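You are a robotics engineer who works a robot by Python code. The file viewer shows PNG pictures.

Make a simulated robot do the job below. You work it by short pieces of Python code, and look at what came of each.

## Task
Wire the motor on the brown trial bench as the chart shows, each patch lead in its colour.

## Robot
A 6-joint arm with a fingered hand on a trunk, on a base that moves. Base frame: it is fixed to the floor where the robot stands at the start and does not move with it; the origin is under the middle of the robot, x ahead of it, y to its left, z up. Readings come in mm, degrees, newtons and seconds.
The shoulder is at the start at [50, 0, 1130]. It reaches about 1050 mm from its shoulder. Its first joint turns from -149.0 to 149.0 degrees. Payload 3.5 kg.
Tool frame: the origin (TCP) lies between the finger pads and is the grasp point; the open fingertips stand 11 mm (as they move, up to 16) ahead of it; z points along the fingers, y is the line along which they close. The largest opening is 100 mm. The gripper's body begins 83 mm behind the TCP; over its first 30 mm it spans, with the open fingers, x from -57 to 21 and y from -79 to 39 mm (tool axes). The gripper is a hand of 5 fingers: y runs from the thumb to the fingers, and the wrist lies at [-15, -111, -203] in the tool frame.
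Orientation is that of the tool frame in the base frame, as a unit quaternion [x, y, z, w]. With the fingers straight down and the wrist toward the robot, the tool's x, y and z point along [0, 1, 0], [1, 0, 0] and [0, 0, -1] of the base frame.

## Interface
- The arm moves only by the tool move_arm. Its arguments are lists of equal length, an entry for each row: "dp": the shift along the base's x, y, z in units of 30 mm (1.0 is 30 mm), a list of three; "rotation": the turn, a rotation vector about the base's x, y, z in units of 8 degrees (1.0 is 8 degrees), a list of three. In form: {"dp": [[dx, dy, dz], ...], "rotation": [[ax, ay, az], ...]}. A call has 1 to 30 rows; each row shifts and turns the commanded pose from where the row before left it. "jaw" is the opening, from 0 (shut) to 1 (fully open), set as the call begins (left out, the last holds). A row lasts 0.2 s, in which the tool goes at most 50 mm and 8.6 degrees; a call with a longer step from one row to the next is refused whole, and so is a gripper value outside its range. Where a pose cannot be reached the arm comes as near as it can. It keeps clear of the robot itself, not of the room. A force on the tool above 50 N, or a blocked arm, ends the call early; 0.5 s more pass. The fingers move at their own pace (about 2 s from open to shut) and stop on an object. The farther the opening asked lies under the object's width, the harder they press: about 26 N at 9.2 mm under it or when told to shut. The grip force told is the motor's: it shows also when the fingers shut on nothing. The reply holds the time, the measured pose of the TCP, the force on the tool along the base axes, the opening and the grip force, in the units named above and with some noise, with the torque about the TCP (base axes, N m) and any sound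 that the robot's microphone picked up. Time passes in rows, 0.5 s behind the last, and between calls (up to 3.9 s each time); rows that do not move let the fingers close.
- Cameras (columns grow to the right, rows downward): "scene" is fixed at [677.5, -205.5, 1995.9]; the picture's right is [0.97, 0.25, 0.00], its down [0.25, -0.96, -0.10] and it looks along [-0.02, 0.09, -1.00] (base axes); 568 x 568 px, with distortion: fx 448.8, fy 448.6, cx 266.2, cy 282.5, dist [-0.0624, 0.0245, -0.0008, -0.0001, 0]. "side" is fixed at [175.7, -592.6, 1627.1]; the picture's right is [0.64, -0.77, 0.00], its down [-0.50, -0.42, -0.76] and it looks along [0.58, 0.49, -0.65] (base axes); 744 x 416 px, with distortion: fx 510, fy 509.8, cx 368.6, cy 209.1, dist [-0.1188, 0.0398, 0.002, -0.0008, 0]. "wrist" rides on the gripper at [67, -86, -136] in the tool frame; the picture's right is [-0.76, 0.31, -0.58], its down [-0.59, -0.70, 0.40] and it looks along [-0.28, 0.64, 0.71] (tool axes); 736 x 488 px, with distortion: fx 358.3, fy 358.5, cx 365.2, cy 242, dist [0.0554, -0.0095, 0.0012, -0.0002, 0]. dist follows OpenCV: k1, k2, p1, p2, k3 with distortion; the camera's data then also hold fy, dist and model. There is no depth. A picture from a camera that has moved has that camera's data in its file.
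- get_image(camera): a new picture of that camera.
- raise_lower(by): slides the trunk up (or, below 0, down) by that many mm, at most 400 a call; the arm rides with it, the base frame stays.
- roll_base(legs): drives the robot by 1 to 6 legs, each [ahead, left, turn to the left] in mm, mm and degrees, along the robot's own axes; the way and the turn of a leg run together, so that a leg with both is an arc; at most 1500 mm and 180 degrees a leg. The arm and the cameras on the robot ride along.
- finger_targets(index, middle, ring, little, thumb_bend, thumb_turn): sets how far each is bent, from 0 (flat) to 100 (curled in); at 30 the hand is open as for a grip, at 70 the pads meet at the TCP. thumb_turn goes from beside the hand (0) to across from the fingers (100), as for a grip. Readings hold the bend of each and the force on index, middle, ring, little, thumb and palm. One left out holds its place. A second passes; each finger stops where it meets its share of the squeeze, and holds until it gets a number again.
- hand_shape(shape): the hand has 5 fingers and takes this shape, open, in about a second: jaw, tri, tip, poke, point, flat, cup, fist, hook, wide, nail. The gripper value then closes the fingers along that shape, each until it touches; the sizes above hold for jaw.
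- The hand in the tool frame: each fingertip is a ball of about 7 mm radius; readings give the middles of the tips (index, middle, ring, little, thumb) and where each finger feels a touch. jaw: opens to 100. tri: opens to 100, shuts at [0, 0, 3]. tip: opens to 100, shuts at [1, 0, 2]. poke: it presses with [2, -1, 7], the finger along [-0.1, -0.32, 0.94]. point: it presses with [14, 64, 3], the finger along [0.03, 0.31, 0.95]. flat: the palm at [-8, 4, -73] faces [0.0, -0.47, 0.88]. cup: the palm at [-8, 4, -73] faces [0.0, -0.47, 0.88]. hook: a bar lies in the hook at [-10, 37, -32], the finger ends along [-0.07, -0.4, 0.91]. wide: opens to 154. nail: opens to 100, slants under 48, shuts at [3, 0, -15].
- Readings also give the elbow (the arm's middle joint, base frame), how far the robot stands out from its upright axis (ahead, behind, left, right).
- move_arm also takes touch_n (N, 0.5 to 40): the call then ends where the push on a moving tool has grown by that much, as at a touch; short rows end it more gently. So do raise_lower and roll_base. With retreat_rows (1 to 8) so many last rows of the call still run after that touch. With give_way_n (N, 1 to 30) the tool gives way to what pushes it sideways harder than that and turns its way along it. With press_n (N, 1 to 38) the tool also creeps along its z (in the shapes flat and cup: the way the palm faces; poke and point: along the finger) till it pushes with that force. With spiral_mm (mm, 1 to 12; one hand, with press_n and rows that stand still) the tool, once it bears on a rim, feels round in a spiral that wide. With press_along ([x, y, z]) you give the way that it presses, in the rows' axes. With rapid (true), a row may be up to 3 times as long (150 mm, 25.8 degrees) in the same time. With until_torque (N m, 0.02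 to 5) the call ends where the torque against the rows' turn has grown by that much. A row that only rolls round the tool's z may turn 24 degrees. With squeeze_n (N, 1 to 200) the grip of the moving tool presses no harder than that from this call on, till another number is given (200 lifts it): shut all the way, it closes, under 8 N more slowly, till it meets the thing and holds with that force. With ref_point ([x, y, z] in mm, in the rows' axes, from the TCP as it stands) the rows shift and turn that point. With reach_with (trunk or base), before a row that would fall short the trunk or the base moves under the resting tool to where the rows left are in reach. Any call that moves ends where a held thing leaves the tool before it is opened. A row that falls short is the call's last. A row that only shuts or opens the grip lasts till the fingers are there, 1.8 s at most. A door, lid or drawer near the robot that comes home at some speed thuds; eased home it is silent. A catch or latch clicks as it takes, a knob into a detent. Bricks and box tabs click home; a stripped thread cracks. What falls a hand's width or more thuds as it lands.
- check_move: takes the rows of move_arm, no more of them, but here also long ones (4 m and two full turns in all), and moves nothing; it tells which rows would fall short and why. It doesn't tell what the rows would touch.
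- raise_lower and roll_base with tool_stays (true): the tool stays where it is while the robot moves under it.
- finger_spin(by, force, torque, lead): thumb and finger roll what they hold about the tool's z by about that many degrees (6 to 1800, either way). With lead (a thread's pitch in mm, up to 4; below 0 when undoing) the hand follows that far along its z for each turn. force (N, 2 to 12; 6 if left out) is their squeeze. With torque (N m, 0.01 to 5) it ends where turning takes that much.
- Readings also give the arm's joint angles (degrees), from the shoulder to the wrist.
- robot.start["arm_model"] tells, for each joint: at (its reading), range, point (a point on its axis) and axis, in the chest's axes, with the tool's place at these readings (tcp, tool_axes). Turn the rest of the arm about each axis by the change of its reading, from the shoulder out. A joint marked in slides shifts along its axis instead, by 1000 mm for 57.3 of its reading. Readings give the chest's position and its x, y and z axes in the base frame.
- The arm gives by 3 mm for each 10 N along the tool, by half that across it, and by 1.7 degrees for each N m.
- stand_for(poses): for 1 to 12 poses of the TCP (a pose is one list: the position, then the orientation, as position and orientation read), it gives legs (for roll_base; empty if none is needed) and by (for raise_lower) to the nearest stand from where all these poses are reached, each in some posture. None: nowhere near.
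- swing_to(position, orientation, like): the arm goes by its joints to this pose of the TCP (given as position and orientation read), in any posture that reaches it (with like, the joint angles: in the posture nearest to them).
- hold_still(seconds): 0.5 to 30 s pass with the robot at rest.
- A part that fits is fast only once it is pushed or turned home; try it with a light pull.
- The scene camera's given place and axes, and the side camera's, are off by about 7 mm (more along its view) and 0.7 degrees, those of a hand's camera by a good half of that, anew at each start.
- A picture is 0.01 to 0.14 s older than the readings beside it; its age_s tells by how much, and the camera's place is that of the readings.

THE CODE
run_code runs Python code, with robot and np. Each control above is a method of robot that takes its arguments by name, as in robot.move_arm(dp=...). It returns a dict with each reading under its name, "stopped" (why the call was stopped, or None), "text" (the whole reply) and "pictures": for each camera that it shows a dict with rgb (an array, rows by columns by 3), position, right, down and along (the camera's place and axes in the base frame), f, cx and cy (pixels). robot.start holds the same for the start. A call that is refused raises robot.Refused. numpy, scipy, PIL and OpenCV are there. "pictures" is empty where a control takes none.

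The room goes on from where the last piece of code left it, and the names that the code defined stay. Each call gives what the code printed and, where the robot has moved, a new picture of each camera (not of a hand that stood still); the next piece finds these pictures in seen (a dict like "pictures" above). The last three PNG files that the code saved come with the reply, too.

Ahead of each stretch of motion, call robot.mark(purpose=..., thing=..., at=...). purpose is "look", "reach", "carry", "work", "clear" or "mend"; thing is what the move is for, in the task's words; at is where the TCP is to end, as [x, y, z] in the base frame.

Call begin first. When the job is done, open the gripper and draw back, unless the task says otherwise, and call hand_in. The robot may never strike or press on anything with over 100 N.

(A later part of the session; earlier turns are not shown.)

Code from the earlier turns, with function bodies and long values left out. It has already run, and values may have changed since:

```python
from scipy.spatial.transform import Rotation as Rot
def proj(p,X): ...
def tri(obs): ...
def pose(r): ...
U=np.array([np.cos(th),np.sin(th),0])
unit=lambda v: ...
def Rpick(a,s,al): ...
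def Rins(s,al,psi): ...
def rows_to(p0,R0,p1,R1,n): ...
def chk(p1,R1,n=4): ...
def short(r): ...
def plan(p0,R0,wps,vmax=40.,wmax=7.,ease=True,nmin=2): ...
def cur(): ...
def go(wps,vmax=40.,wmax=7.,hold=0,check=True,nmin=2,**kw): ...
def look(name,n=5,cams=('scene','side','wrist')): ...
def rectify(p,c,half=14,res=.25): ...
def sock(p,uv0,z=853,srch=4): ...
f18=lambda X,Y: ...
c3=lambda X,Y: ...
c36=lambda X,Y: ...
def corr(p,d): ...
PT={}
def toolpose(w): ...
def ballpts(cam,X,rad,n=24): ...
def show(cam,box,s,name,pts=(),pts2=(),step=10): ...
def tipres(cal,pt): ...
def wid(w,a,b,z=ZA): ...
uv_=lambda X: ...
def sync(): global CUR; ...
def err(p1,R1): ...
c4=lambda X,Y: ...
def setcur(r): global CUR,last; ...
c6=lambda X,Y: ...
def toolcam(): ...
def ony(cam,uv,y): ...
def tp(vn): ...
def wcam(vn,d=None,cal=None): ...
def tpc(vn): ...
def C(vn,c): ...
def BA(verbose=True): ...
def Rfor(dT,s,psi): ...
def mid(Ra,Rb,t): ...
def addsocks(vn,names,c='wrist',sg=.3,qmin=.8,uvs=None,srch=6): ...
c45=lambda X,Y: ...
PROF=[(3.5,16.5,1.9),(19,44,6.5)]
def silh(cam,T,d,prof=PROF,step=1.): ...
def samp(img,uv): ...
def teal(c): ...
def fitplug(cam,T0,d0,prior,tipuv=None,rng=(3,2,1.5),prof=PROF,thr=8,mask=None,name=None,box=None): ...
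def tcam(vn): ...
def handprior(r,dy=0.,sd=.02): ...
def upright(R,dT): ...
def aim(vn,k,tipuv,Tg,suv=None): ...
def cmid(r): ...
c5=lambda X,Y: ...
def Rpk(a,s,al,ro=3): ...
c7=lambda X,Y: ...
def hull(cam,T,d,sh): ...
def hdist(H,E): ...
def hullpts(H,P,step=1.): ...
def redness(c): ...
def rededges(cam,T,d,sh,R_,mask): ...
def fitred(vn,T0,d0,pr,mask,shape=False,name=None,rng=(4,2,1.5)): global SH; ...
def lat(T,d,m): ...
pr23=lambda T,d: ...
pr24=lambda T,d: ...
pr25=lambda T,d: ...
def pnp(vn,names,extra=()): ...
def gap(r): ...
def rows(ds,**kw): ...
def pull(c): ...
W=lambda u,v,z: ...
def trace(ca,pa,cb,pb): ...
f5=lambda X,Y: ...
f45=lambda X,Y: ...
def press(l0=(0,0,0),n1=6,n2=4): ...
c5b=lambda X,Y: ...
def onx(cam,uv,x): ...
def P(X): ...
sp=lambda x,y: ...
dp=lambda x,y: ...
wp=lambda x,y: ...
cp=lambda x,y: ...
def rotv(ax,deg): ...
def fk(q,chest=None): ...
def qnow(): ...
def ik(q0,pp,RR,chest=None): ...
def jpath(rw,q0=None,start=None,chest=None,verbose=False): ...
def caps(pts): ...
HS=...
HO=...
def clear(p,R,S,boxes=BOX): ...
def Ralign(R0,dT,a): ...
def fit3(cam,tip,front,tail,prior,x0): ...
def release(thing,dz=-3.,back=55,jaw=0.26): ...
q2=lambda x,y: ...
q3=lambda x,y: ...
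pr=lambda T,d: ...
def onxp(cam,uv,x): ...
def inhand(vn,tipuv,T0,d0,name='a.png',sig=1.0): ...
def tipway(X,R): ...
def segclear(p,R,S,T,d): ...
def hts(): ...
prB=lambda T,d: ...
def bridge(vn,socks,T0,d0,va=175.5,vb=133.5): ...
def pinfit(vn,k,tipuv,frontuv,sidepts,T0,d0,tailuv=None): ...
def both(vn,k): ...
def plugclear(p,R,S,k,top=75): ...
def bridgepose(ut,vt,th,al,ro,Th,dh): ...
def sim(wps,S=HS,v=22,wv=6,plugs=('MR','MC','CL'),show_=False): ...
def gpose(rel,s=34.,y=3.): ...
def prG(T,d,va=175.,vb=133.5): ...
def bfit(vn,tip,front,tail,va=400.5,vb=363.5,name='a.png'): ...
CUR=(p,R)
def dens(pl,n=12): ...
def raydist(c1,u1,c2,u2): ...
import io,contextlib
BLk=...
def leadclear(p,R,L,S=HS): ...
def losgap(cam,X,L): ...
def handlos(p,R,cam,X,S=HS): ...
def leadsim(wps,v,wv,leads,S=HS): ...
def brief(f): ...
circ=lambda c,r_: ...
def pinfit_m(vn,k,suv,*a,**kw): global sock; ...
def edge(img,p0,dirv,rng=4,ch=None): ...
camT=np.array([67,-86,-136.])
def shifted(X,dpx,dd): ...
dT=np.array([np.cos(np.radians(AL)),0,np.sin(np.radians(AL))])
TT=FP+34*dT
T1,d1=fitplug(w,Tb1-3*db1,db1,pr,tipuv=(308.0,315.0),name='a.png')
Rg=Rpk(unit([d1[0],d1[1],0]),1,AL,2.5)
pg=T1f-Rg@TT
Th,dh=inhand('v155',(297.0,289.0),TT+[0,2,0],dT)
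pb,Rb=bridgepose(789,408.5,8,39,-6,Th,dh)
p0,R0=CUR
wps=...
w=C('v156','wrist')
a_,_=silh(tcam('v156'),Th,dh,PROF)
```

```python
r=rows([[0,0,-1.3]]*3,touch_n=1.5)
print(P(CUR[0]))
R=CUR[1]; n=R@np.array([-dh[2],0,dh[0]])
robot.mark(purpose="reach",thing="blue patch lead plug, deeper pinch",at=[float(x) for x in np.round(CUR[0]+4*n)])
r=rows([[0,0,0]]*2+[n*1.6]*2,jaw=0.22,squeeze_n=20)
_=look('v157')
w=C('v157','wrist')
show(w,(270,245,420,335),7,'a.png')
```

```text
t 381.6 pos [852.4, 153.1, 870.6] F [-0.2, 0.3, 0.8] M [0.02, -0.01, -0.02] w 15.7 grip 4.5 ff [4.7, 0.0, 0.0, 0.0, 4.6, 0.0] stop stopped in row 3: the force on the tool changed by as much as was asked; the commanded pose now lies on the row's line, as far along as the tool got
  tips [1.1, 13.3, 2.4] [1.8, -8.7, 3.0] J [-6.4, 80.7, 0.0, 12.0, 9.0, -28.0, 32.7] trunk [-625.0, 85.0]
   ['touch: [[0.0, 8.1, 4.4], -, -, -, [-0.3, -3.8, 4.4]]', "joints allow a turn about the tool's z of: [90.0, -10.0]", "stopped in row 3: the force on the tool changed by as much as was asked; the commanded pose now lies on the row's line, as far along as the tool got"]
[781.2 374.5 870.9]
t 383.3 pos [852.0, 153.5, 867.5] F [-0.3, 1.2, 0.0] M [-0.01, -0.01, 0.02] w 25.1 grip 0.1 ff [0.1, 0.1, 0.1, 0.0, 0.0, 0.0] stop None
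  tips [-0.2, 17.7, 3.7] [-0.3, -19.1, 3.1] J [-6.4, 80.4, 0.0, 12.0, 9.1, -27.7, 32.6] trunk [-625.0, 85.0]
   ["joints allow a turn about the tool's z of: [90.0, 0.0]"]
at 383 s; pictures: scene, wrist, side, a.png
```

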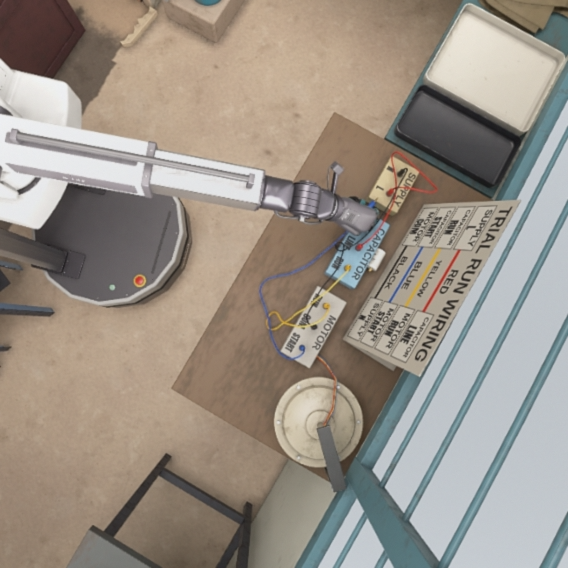

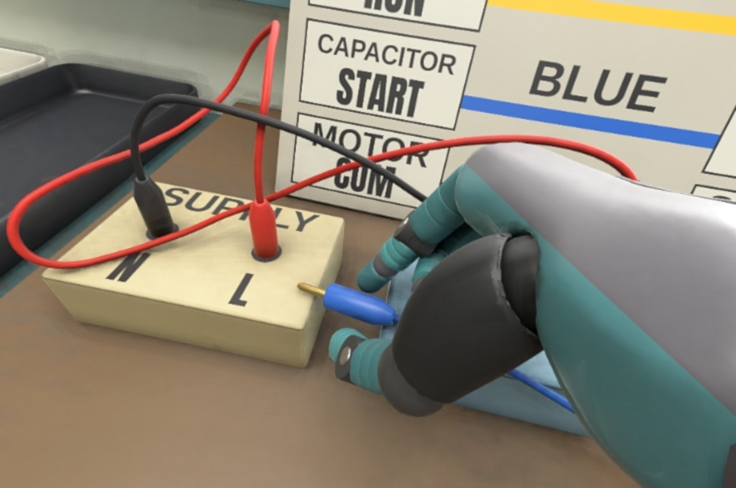

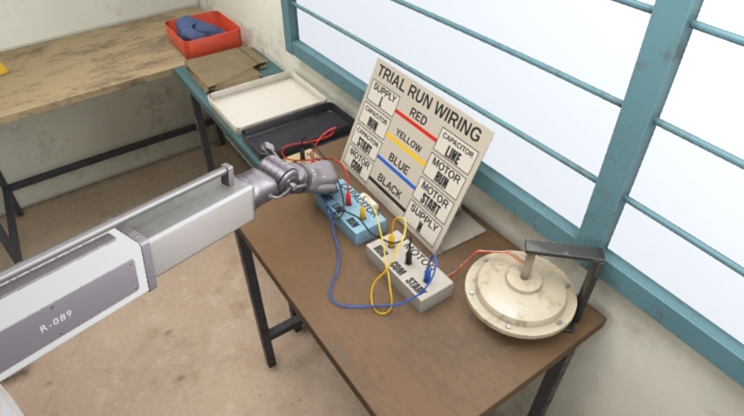

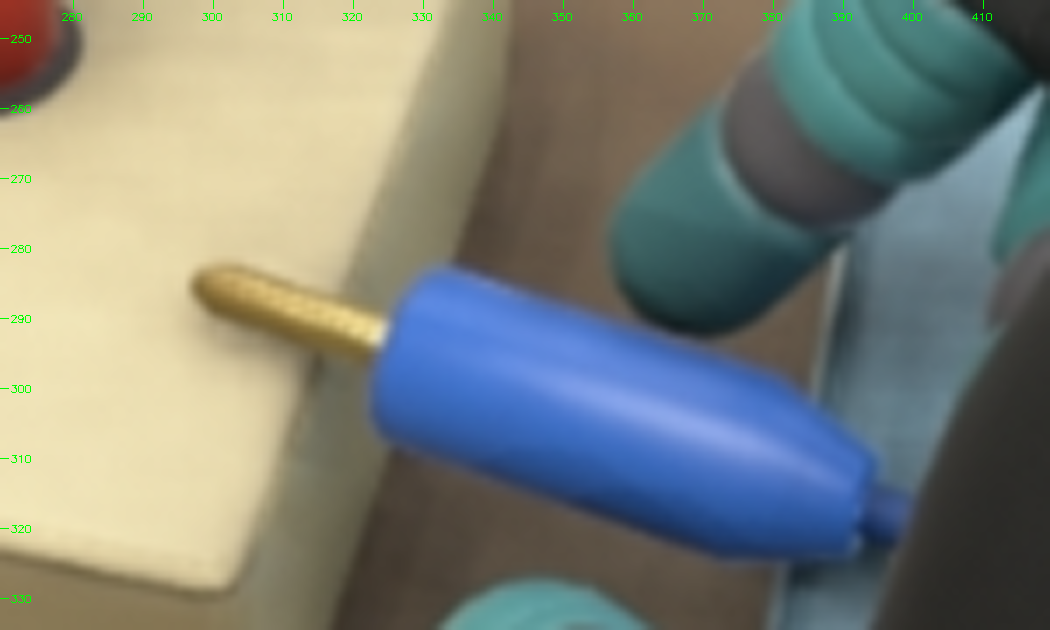

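```python
print(brief(bfit))
out=bfit('v157',(297.3,285.2),(325.2,294.3),(393.0,317.0))
print(out)
```

```text
C + NULL vn 'wrist' call2 ->w tpc + NULL vn call1 unpack_se2 ->p, R va vb build_tup2 <code object <lambda> at 0x7f274f16a970, file "code209", line 2> make_func set_funct8 ->pg_ 
 onz + NULL w np array + NULL|self tip call1 861.3 call3 ->t0 onz + NULL w np array + NULL|self tail call1 863.0 call3 ->t1 
 fit3 + NULL w np array + NULL|self tip call1 np array + NULL|self front call1 np array + NULL|self tail call1 pg_ np r_ t0 unit + NULL t0, t1 - call1 build_tup2 [] call6 unpack_se2 ->Tb, db 
 fitplug + NULL w, Tb db, pg_ np array + NULL|self tip call1 (1.5, 1.2) name ('tipuv', 'rng', 'name') call7 unpack_se2 ->Tb, db 
 R T Tb, p - @ ->T_, R T db @ ->d_ unit + NULL np cross + NULL|self d_ build_lis0 (0, 1, 0) list_exte1 call2 call1 ->n_ T_ build_lis0 (0.5, 0, 3) list_exte1 - d_ @ ->s_ 
 print + NULL 'tip' P + NULL Tb call1 P + NULL db 100 * call1 T_ d_ 'rel' T_ build_lis0 (0.5, 0, 3) list_exte1 - n_ @ 's' s_ 'y' T_ s_ d_ * - 1 [] call11 pop_top Tb, db T_ d_ build_tup4 return_va
res [-1.7 -0.9  1.5  0.5  0.3  0.3  0.  -0.4  0.5]
fit tip [871.4  184.99 860.77] dir [ 0.45  0.89 -0.08] n 70 dr [ 0.08 -0.05]
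tip [791.  409.8 860.8] [20.2 97.6 -8.4] [26.29  5.03 26.61] [0.77 0.08 0.63] rel 2.0557269134508505 s 35.19373486393984 y 2.261037418024499
(array([871.4 , 184.99, 860.77]), array([ 0.45,  0.89, -0.08]), array([26.29,  5.03, 26.61]), array([0.77, 0.08, 0.63]))
at 383 s; pictures: a.png
```

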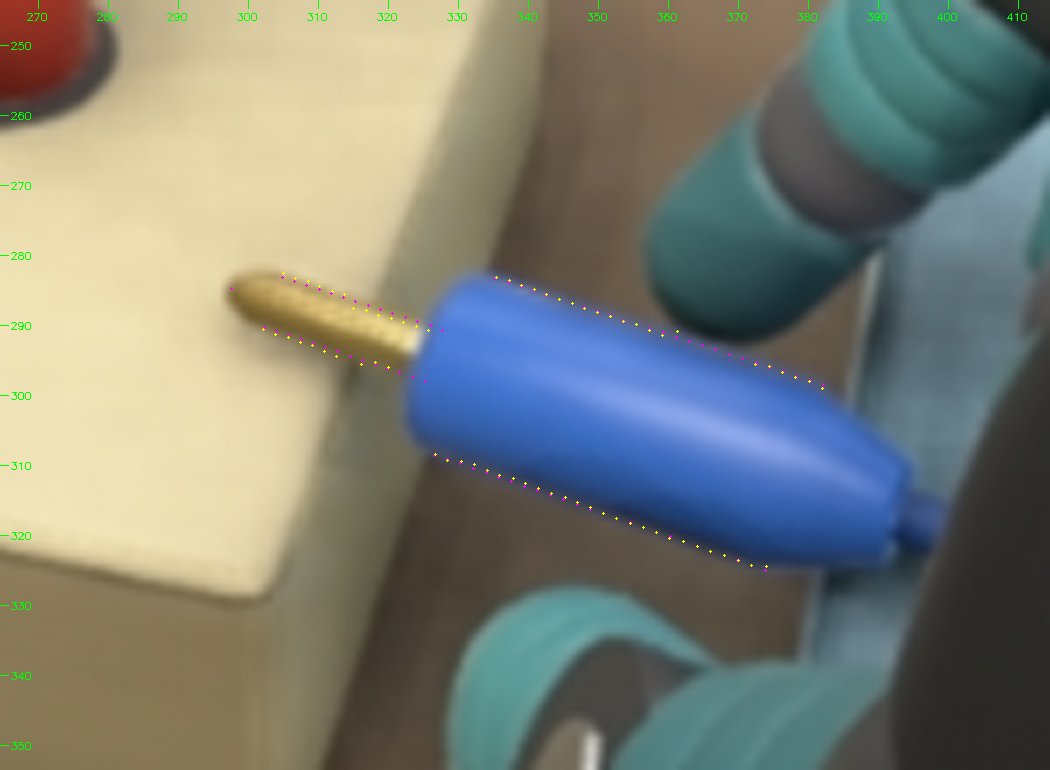

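```python
Tb,db,T_,d_=out
p,R=CUR
dT2=unit([d_[0],0,d_[2]]); n2=np.array([-dT2[2],0,dT2[0]])
ax=np.cross(R@dT2,db); Rr=Rot.from_rotvec(unit(ax)*np.arcsin(np.linalg.norm(ax))*0.85).as_matrix()
R2=Rr@R
X=Tb-35*db
p2=X-R2@(np.array([0.5,2.4,3])+0.2*n2)
print(P(p2-p),np.degrees(Rot.from_matrix(Rr).magnitude()))
sim([(p2,R2)],S=HO,v=4,wv=2.5,plugs=('CL','SL'))
r=go([(p2,R2)],vmax=4,wmax=2.5,hold=1)
_=look('v158')
w=C('v158','wrist')
a_,_=silh(w,Tb,db,PROF)
show(w,(270,245,420,335),7,'a.png',pts=a_)
```

```text
[-0.1  0.  -1.9] 3.829743793046137
rows 2 min|J6| 26.7 max step [0.6 0.2 0.1 4.2 0.5 5.2] slide 11.8 12.0 end [ -8.  80.  12.   1. -27.  43.]
min supply,cap,motor,bench, ('CL', 'SL') [ 12.7   3.4 159.   32.4  29.   47.8]
t 384.2 pos [853.1, 152.9, 865.7] F [0.1, 0.6, -0.2] M [0.01, -0.02, 0.03] w 25.1 grip 0.0 ff [0.1, 0.0, 0.0, 0.1, 0.1, 0.1] stop None
  tips [-0.2, 17.7, 3.7] [-0.3, -19.1, 3.1] J [-7.3, 80.1, 0.0, 11.8, 1.7, -26.5, 42.1] trunk [-625.0, 85.0]
   ["joints allow a turn about the tool's z of: [90.0, 0.0]"]
at 384 s; pictures: scene, wrist, side, a.png
```

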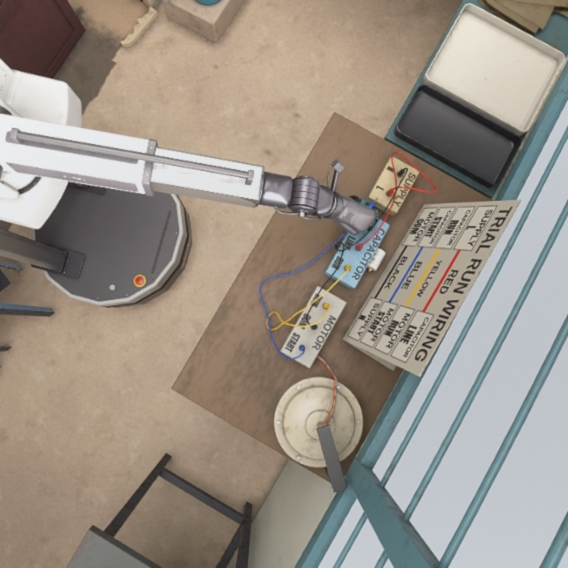

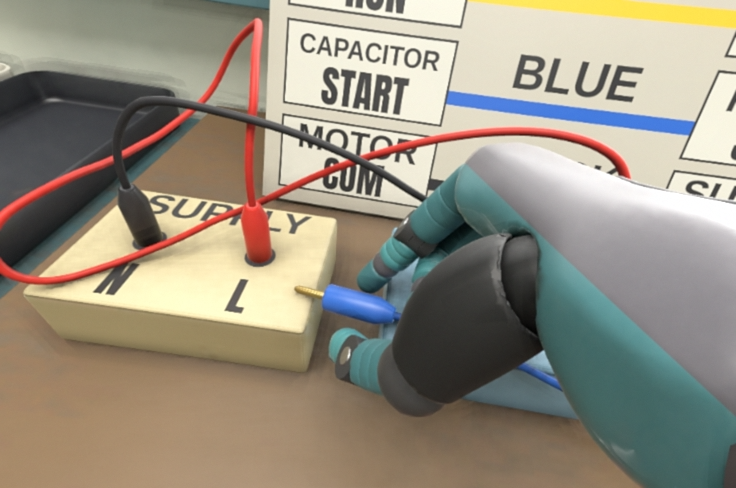

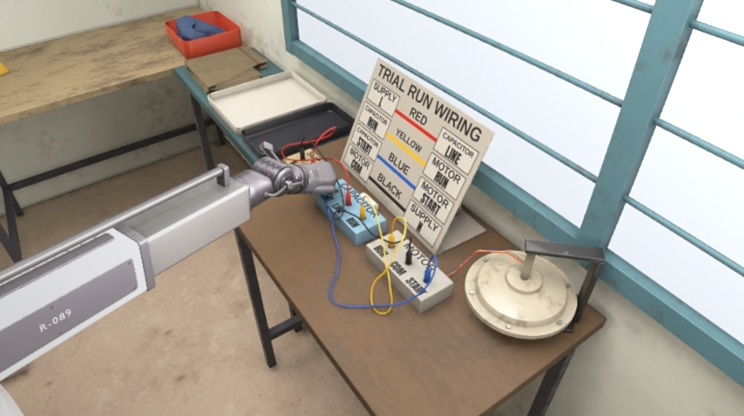

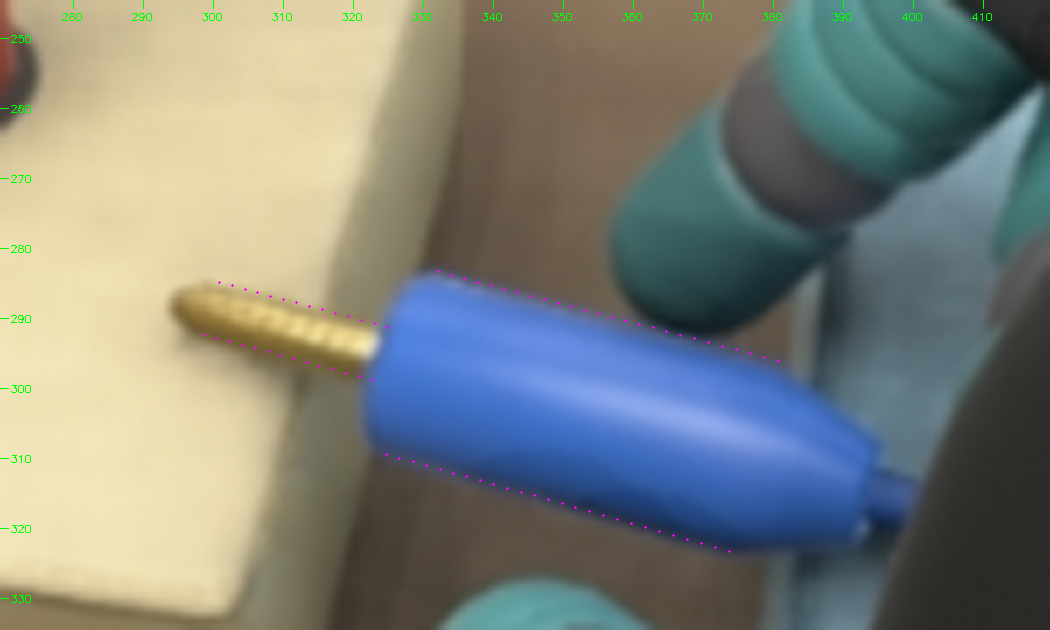

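```python
out=bfit('v158',(294.2,288.0),(324.0,294.8),(393.7,314.5))
Tb,db,T_,d_=out
print('b2 before closing was rel 0.84 at z 864.6; closed at z 862.9')
```

```text
res [-1.5 -1.1  1.3  0.9  0.6  0.1  0.  -0.4  0.4]
fit tip [870.87 184.53 860.79] dir [ 0.46  0.89 -0.09] n 68 dr [ 0.06 -0.07]
tip [790.6 409.2 860.8] [20.6 97.5 -8.8] [27.44  1.62 24.82] [0.77 0.02 0.64] rel -0.3223412126333056 s 34.688638264591184 y 0.9605973977551001
b2 before closing was rel 0.84 at z 864.6; closed at z 862.9
at 384 s; pictures: a.png
```

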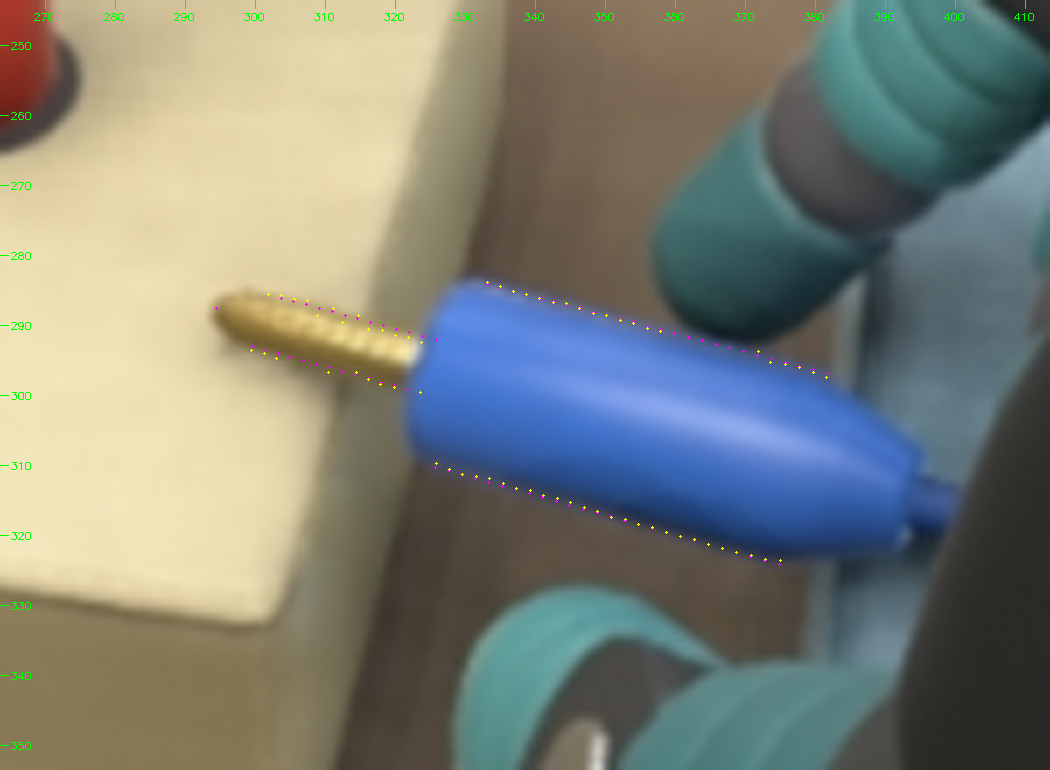

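```python
r=rows([[0,0,0]]*5,jaw=0,squeeze_n=24)
_=look('v159')
Th,dh=inhand('v159',(295.0,287.0),T_+[0,1,0],d_)
```

```text
t 386.3 pos [853.1, 152.9, 865.6] F [0.4, 0.0, 0.3] M [-0.02, 0.01, 0.01] w 5.0 grip 24.0 ff [23.4, 0.1, 0.0, 0.0, 23.1, 0.1] stop None
  tips [1.3, 11.3, 3.0] [-2.0, -9.6, 1.6] J [-7.3, 80.1, 0.0, 11.8, 1.7, -26.5, 42.0] trunk [-625.0, 85.0]
   ['mean force: [-0.07, 0.07, -0.14]', 'touch: [[0.5, 7.9, 1.5], -, -, -, [-0.8, -5.1, 1.8]]', "joints allow a turn about the tool's z of: [90.0, 0.0]"]
fit tip [26.03  0.61 26.66] dir [ 0.72 -0.02  0.69] n 32 dr [-0.05 -0.02]
index tip s 34.5 y 9.9 out 0.1
thumb tip s 37.3 y -11.1 out 1.4
index touch s 36.0 y 6.5 out -0.4
thumb touch s 36.4 y -6.6 out 0.7
alpha 43.95650492466672
at 386 s; pictures: scene, wrist, side, a.png
```

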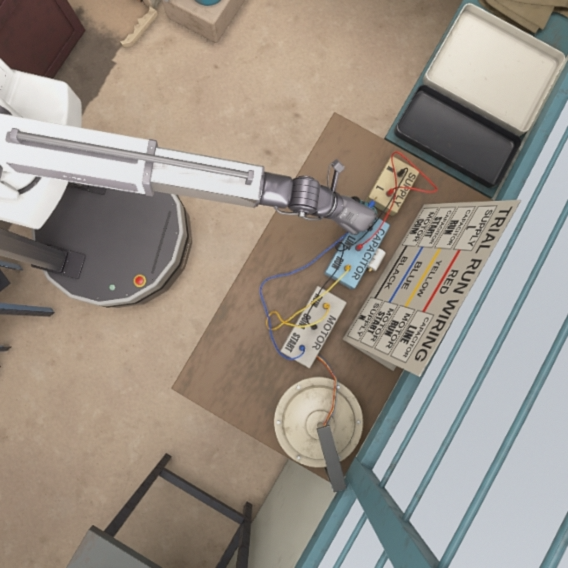

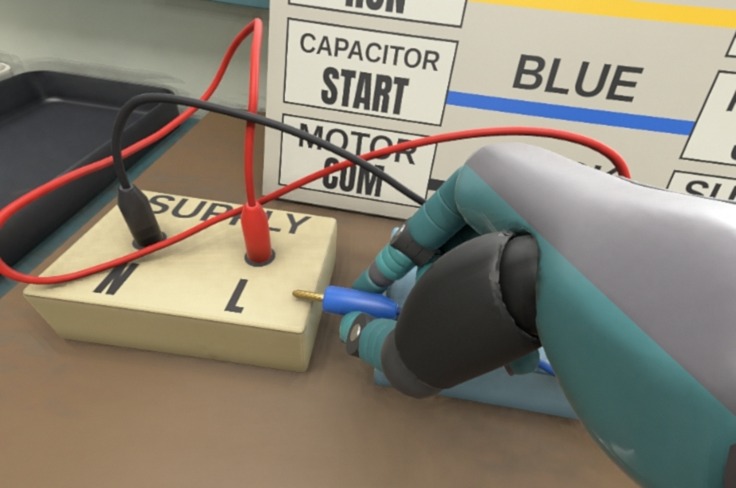

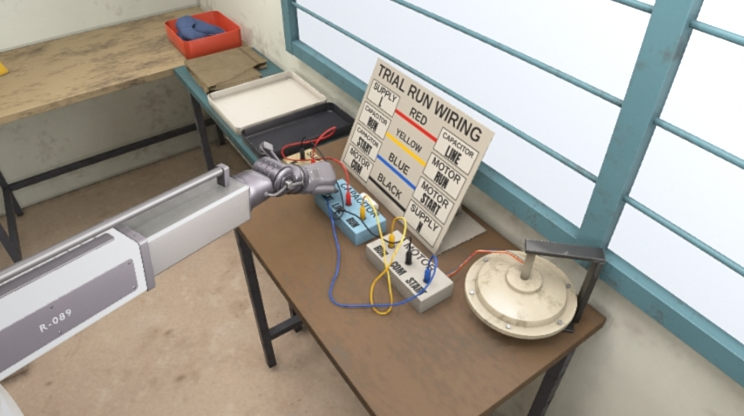

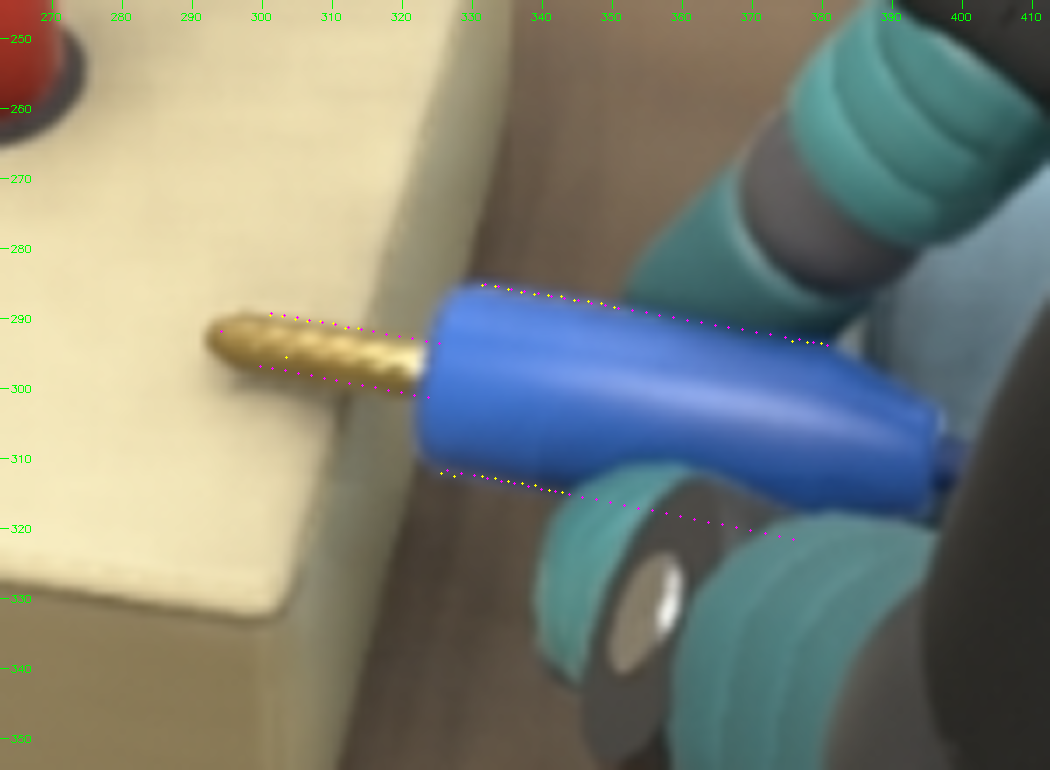

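```python
Th,dh=inhand('v159',(292.3,293.2),Th,dh,name='c.png')
cs=C('v154','scene'); cd=C('v154','side')
show(cs,(325,140,445,290),7,'a.png',pts=[proj(cs,PT['CS'])])
show(cd,(275,120,395,245),8,'b.png',pts=[proj(cd,PT['CS'])])
```

```text
fit tip [26.56  1.46 28.03] dir [0.71 0.   0.7 ] n 37 dr [-0.41  0.01]
index tip s 35.5 y 9.9 out -0.0
thumb tip s 38.9 y -11.0 out 1.3
index touch s 37.2 y 6.5 out -0.5
thumb touch s 37.9 y -6.5 out 0.6
alpha 44.71269927348679
at 386 s; pictures: c.png, a.png, b.png
```

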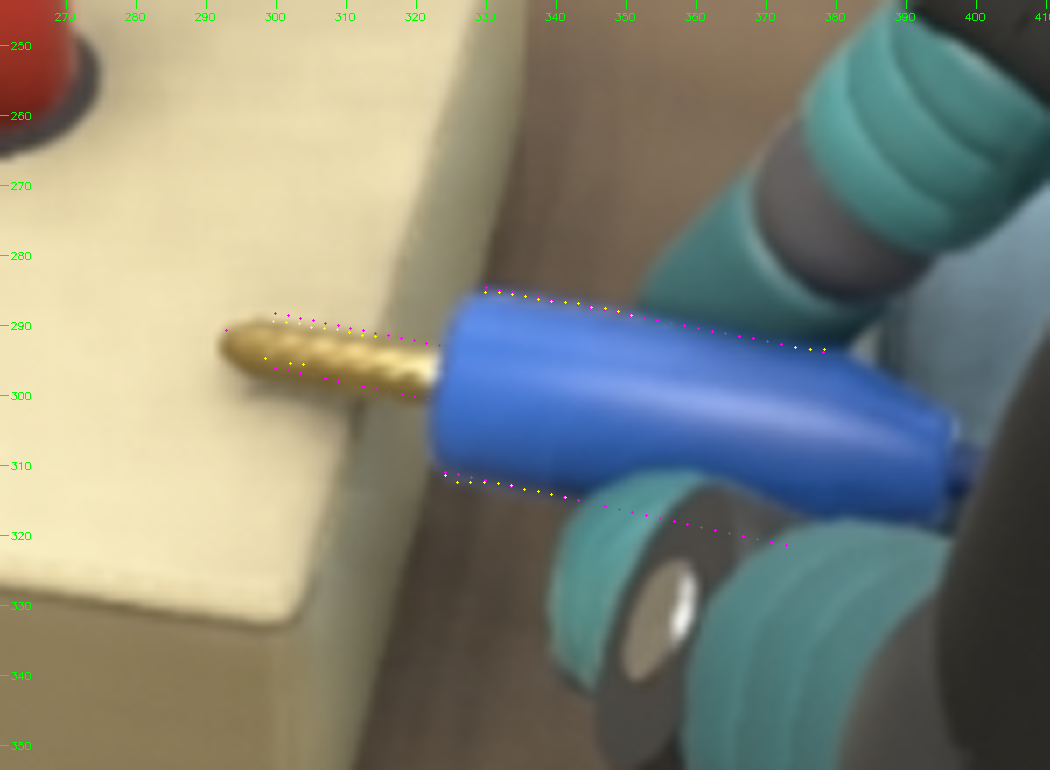

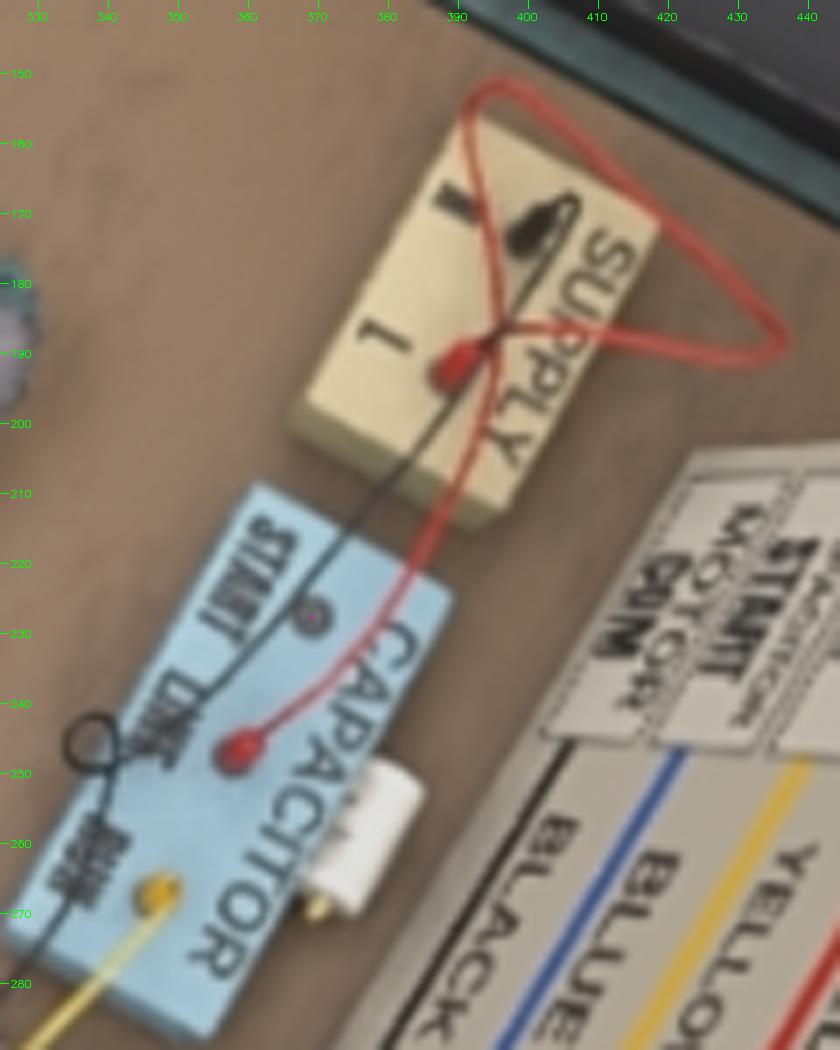

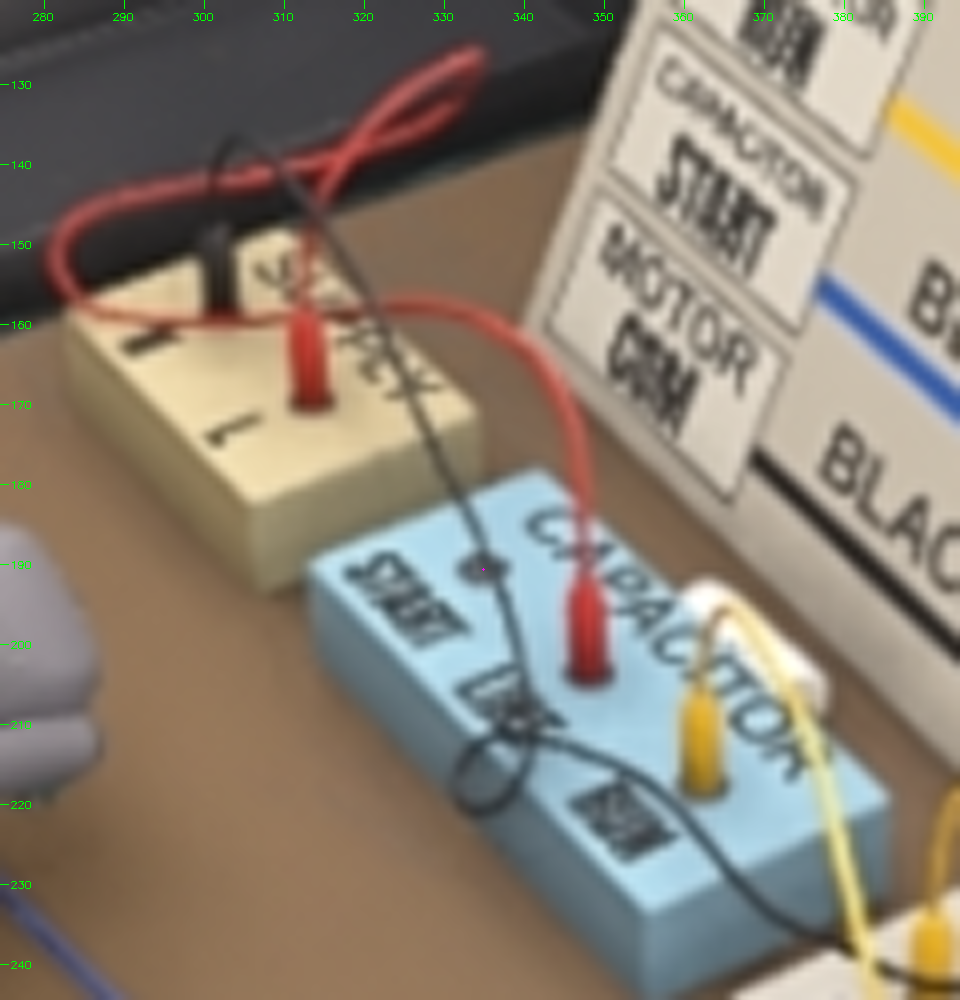

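```python
out=bfit('v159',(292.3,293.2),(324.5,297.5),(395.7,311.0),name='c.png')
_,_,Th,dh=out
bs=[(403,176),(396,187),(387,201),(378,212),(369,224),(360,235),(350,242),(342,248)]
bd=dens([(304,137),(309,140),(316,148),(321,158),(327,172),(333,184),(337,193),(340,203),(341,211)])
rs=[(394,199),(388,212),(382,225),(374,235),(364,243)]
rd=dens([(300,159.5),(318,159),(327,157.5),(336,160),(343,167),(347,176),(348,190)])
for nm,A,B in (('blk',bs,bd),('red',rs,rd)):
  for u in A:
    with contextlib.redirect_stdout(io.StringIO()):
        res=[raydist(cs,np.array(u,float),cd,v) for v in B]
    e=np.array([x[1] for x in res]); i=e.argmin()
    print(nm,u,np.round(P(res[i][0])).astype(int).tolist(),round(e[i],2))
```

```text
res [-1.3 -0.9  0.9  0.7  0.8 -0.1  0.  -0.3  0.3]
fit tip [867.84 185.44 860.75] dir [ 0.35  0.93 -0.1 ] n 39 dr [ 0.1  -0.06]
tip [787.4 409.2 860.7] [ 9.4 99.1 -9.6] [27.25 -1.47 24.22] [ 0.77 -0.09  0.63] rel -0.528386250956967 s 34.12555121171649 y 1.736224570463438
blk (403, 176) [813, 459, 938] 0.04
blk (396, 187) [811, 426, 938] 0.09
blk (387, 201) [811, 391, 920] 0.15
blk (378, 212) [806, 361, 905] 0.17
blk (369, 224) [802, 328, 890] 0.07
blk (360, 235) [797, 296, 874] 0.12
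blk (350, 242) [784, 266, 884] 0.14
blk (342, 248) [774, 244, 878] 0.05
red (394, 199) [825, 411, 902] 0.28
red (388, 212) [825, 365, 927] 0.31
red (382, 225) [827, 328, 932] 0.07
red (374, 235) [822, 298, 928] 0.11
red (364, 243) [812, 273, 914] 0.03
at 386 s; pictures: c.png
```

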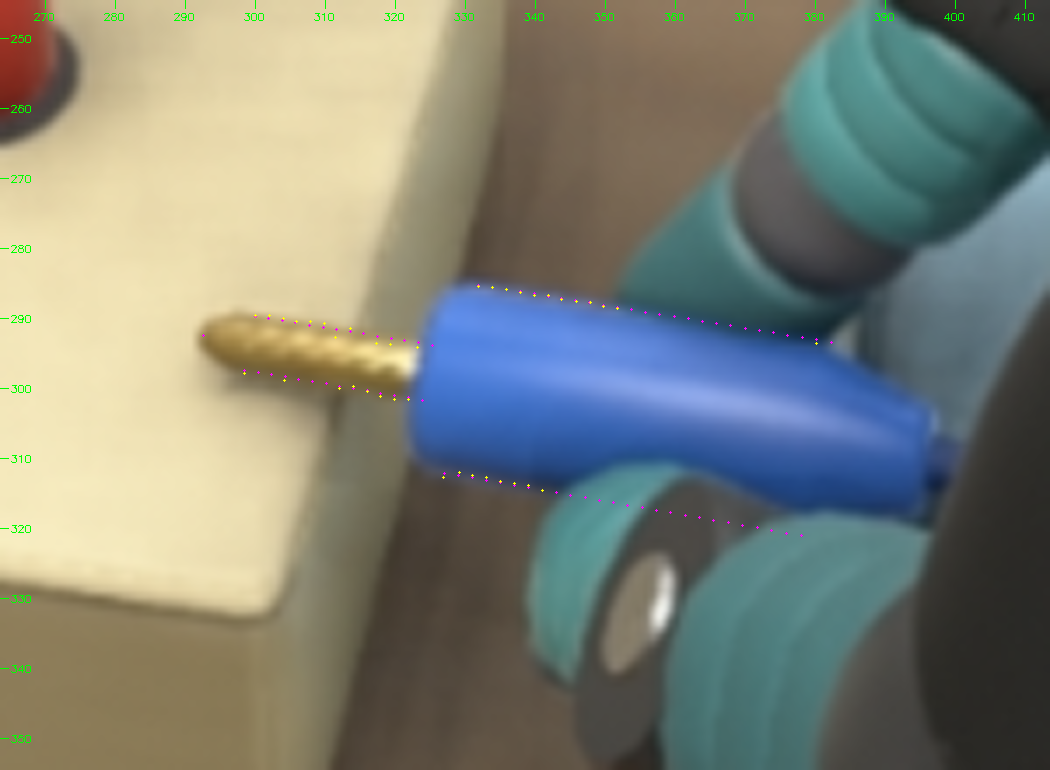

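```python
BK=np.array([W(*q) for q in dens([(810,494,895),(812,490,925),(813,459,938),(811,426,938),(811,391,920),(806,361,905),(802,328,890),(796,296,879),(784,266,880),(774,244,878),(760,240,865),(775,225,875),(775,200,880)],8)])
RD=np.array([W(*q) for q in dens([(810,470,870),(825,411,902),(825,365,927),(827,328,932),(822,298,928),(812,273,914),(810,269,895)],8)])
cdpos=np.array(cd['position'])
for psi in (50,60,70,75,80,85,90,100):
    R1=Rfor(dh,1,psi); o=[]
    for h in (40,25,14,3.5,-6,-17.8):
        p,_=tipway(PT['CS']+[0,0,h],R1)
        o.append((round(leadclear(p,R1,BK)),round(leadclear(p,R1,RD))))
    cam=tipway(PT['CS']+[0,0,14],R1)[0]+R1@camT
    print(psi,o,'CL',round(plugclear(p,R1,HS,'CL'),1),round(plugclear(p,R1,HO,'CL'),1),'los',handlos(tipway(PT['CS']+[0,0,14],R1)[0],R1,cdpos,PT['CS']+[0,0,14]),'cam',np.round(P(cam)))
```

```text
50 [(27, 3), (14, 7), (5, 2), (-3, -1), (-9, 3), (-7, 5)] CL 45.1 28.6 los 16.3 cam [637. 356. 936.]
60 [(28, 4), (14, 8), (5, 7), (-3, 4), (-9, 7), (-9, 8)] CL 43.5 25.6 los 16.2 cam [635. 325. 936.]
70 [(28, 5), (14, 9), (5, 12), (-3, 10), (-8, 11), (-9, 11)] CL 40.4 23.4 los 16.1 cam [638. 295. 936.]
75 [(28, 6), (15, 10), (5, 15), (-3, 13), (-8, 13), (-6, 12)] CL 37.9 22.2 los 16.1 cam [642. 280. 936.]
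80 [(28, 7), (15, 10), (5, 17), (-3, 16), (-8, 14), (-4, 14)] CL 34.9 20.6 los 15.0 cam [647. 266. 936.]
85 [(28, 7), (14, 11), (5, 18), (-3, 18), (-7, 15), (-6, 15)] CL 31.5 18.6 los 11.0 cam [653. 252. 936.]
90 [(27, 8), (14, 11), (5, 19), (-4, 20), (-7, 17), (-7, 16)] CL 28.1 16.1 los 7.1 cam [660. 238. 936.]
100 [(27, 8), (14, 13), (4, 18), (-4, 20), (-6, 17), (-9, 16)] CL 19.1 10.5 los 1.3 cam [678. 214. 936.]
at 386 s; pictures: none, as the robot has not moved
```

```python
p0,R0=CUR
R1=Rfor(dh,1,75)
print('turn',np.degrees(Rot.from_matrix(R1@R0.T).magnitude()))
wps=[(p0-6*U+[0,0,10],R0),
     (p0-24*U+[0,0,25],mid(R0,R1,0.07)),
     tipway(W(758,378,893),mid(R0,R1,0.36)),
     tipway(W(765,345,905),mid(R0,R1,0.72)),
     tipway(W(790,332,907),mid(R0,R1,0.95)),
     tipway(W(812,329,901),R1)]
sim(wps,v=18,wv=5.5,plugs=('CL','SL','CR'))
leadsim(wps,18,5.5,[BK,RD])
```

```text
turn 108.0193648632752
rows 22 min|J6| 23.3 max step [0.6 0.9 0.9 2.6 0.7 7.4] slide 9.2 11.8 end [ -5.  85.  11.  24. -23. -87.]
min supply,cap,motor,bench, ('CL', 'SL', 'CR') [ 17.4   9.8 160.5  44.7  33.8  50.1  79.9]
0 [783 409 868] 8.9 0.0 [(-8, 31), (25, 44)]
1 [767 409 879] 18.8 4.5 [(6, 36), (30, 54)]
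2 [760 408 884] 9.5 5.4 [(15, 38), (31, 60)]
3 [758 405 887] 5.9 5.4 [(21, 37), (30, 61)]
4 [758 400 889] 6.2 5.4 [(25, 36), (30, 60)]
5 [757 393 890] 6.6 5.4 [(28, 35), (31, 58)]
6 [758 386 891] 6.6 5.4 [(27, 35), (31, 56)]
7 [758 380 892] 5.9 5.4 [(27, 35), (33, 54)]
8 [758 375 894] 5.1 5.4 [(28, 35), (36, 52)]
9 [759 370 896] 5.0 5.4 [(30, 35), (39, 51)]
10 [759 366 898] 5.0 5.4 [(32, 35), (42, 50)]
11 [760 361 900] 4.8 5.4 [(34, 35), (44, 49)]
12 [761 356 902] 4.4 5.4 [(36, 35), (43, 48)]
13 [762 352 903] 4.0 5.4 [(38, 35), (43, 48)]
14 [764 348 904] 3.4 5.4 [(40, 35), (43, 48)]
15 [766 344 905] 2.8 5.4 [(41, 35), (42, 47)]
16 [769 340 906] 2.9 5.4 [(41, 32), (41, 45)]
17 [773 338 906] 4.0 5.4 [(40, 28), (38, 42)]
18 [780 335 907] 5.3 5.4 [(38, 23), (33, 37)]
19 [788 333 907] 6.7 5.4 [(36, 17), (27, 30)]
20 [801 330 904] 13.1 4.7 [(32, 8), (14, 17)]
21 [812 329 901] 10.5 2.2 [(30, 10), (4, 7)]
at 386 s; pictures: none, as the robot has not moved
```

```python
wps[-1]=tipway(W(808,329.5,901),R1)
robot.mark(purpose="carry",thing="blue patch lead plug to CAPACITOR START",at=[float(x) for x in np.round(tipway(PT['CS']+[0,0,3.5],R1)[0])])
r=go(wps,vmax=18,wmax=5.5)
_=look('v160')
w=C('v160','wrist'); cd=C('v160','side')
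a_,_=silh(tcam('v160'),Th,dh,PROF)
show(w,(200,230,410,335),5,'a.png',pts=a_,pts2=circ(PT['CS'],8.1))
show(cd,(310,150,360,205),18,'b.png',pts=[proj(cd,PT['CS'])],pts2=[proj(cd,CUR[0]+CUR[1]@Th)],step=5)
```

```text
t 391.2 pos [864.9, 103.9, 937.3] F [0.5, -1.3, -0.3] M [0.02, -0.02, -0.03] w 4.8 grip 24.0 ff [23.7, 0.0, 0.0, 0.0, 23.5, 0.0] stop None
  tips [1.3, 11.3, 3.0] [-1.6, -8.9, 2.8] J [-5.4, 84.6, 0.0, 10.8, 24.2, -23.5, -86.6] trunk [-625.0, 85.0]
   ['touch: [[1.5, 7.4, 2.1], -, -, -, [-1.6, -5.6, 2.2]]', "joints allow a turn about the tool's z of: [20.0, -130.0]"]
at 391 s; pictures: scene, wrist, side, a.png, b.png
```

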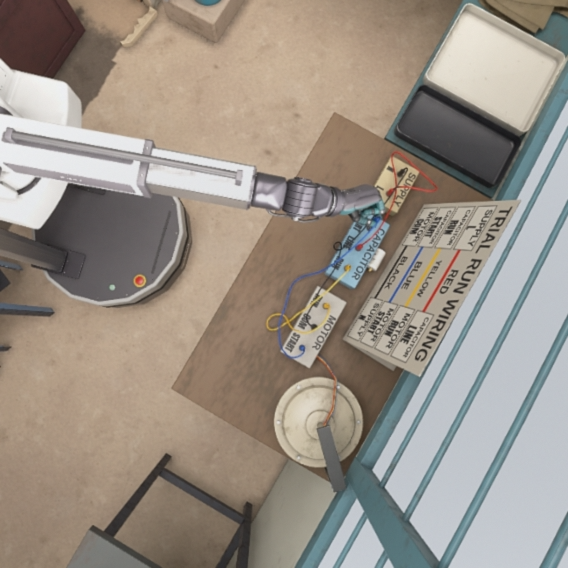

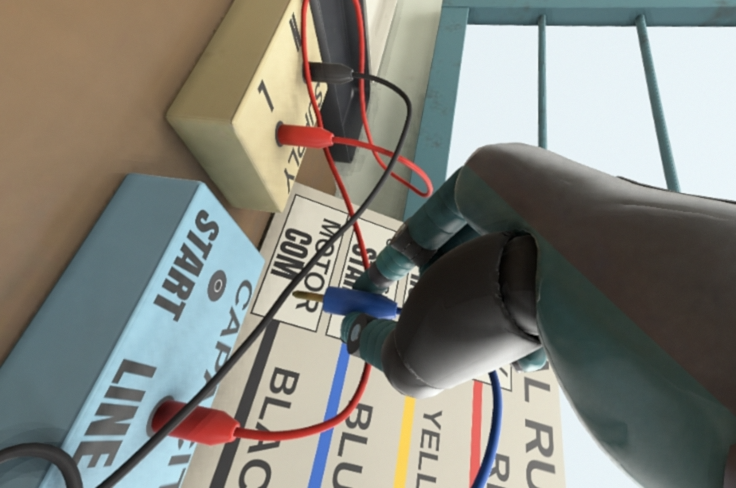

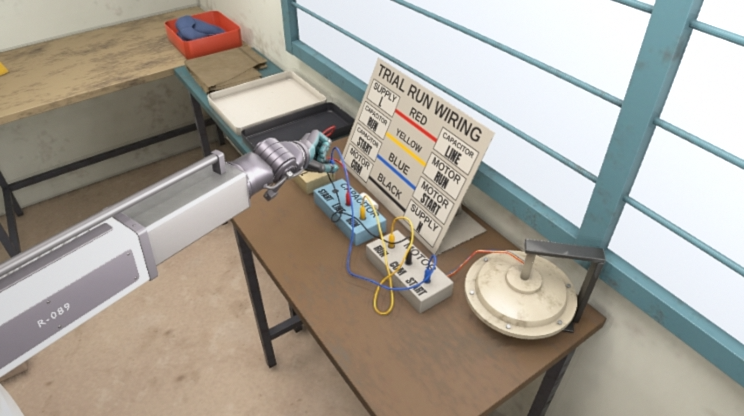

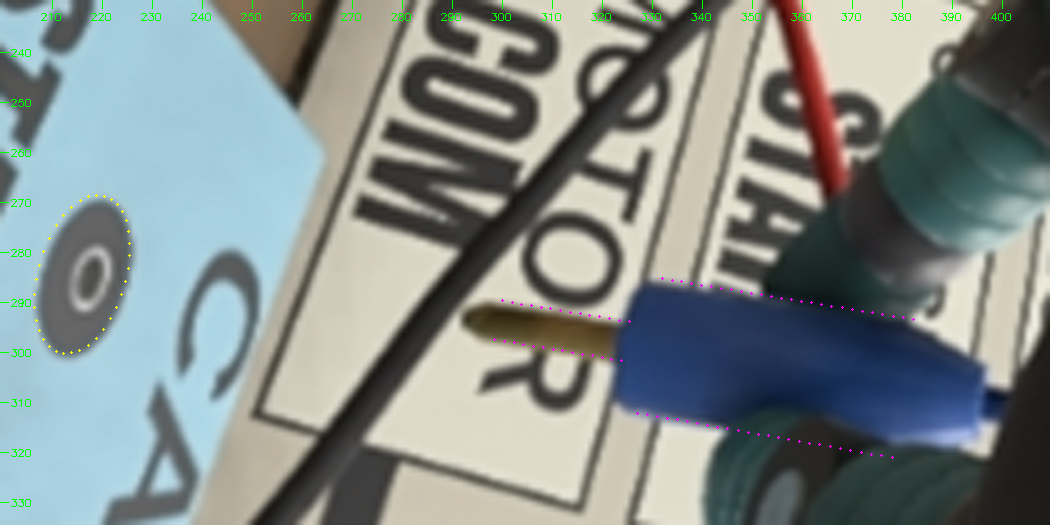

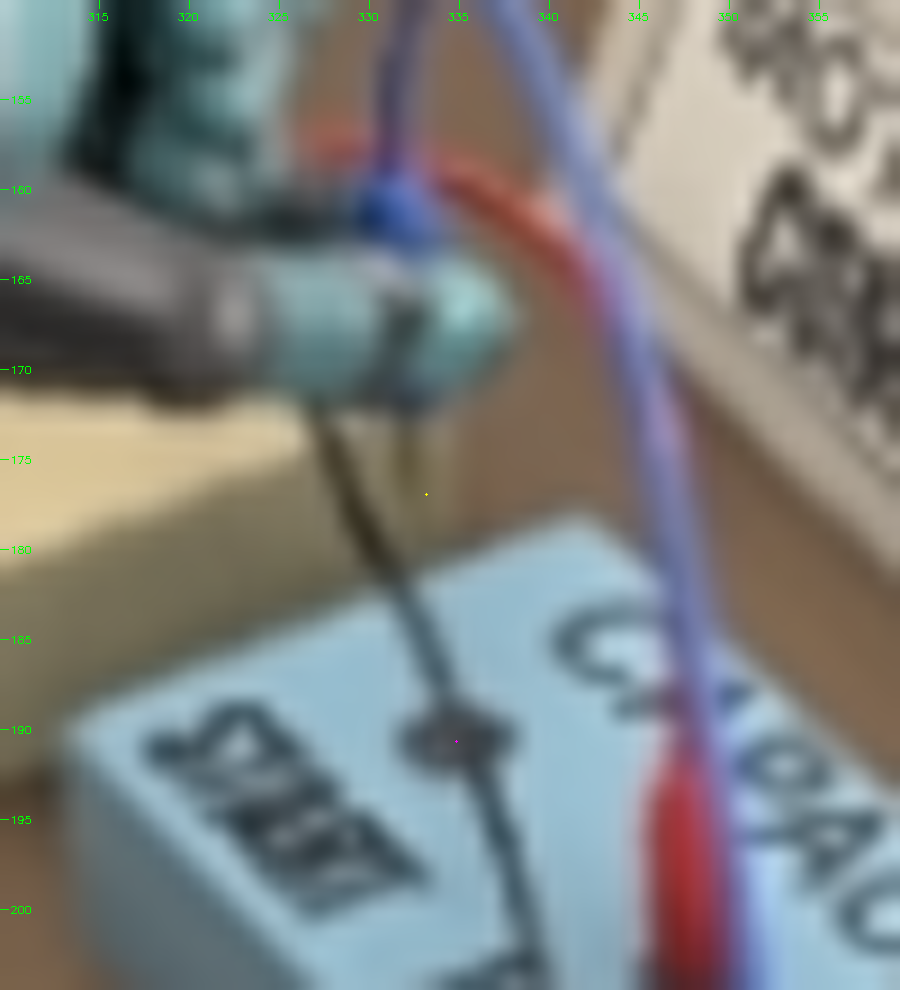

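```python
T,d,Th1,dh1,aa=pinfit('v160','CS',(292.2,293.5),(324.8,298.0),[((332.15,174.5),0.3)],Th,dh,tailuv=(396.5,310.0))
print(Th,dh,Th1,dh1)
w=C('v160','wrist')
bd=dens([(327,172),(329.3,178),(332.5,184),(335.2,190),(337.5,196),(339.5,203)],20)
for u in [(340,233),(315,259),(290,287.5),(270,312),(252,334),(225,366)]:
    with contextlib.redirect_stdout(io.StringIO()):
        res=[raydist(w,np.array(u,float),cd,v) for v in bd]
    e=np.array([x[1] for x in res]); i=e.argmin()
    print(u,np.round(P(res[i][0]),1).tolist(),round(e[i],2))
print(P(PT['CS']))
```

```text
socket [216.97 285.13] 0.93071777
pose fix [-0.27  0.36 -0.31  0.03  0.02  0.  ]
res [-1.5 -0.8  0.9  0.4  1.   0.2  0.  -1.2  0.6 -0.7 -0. ]
tip-socket [-3.3  1.3 40.4] dir [  -1.8   -0.8 -100. ] tool [28.14 -2.57 23.44] [ 0.78 -0.11  0.62]
[27.25 -1.47 24.22] [ 0.77 -0.09  0.63] [28.14 -2.57 23.44] [ 0.78 -0.11  0.62]
(340, 233) [802.1, 357.8, 911.2] 21.79
(315, 259) [801.2, 347.7, 908.4] 0.97
(290, 287.5) [797.0, 330.2, 902.5] 0.36
(270, 312) [795.8, 317.1, 897.2] 0.25
(252, 334) [794.0, 306.1, 893.4] 0.25
(225, 366) [790.9, 291.7, 888.6] 0.56
[809.6 329.3 859.5]
at 391 s; pictures: none, as the robot has not moved
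```

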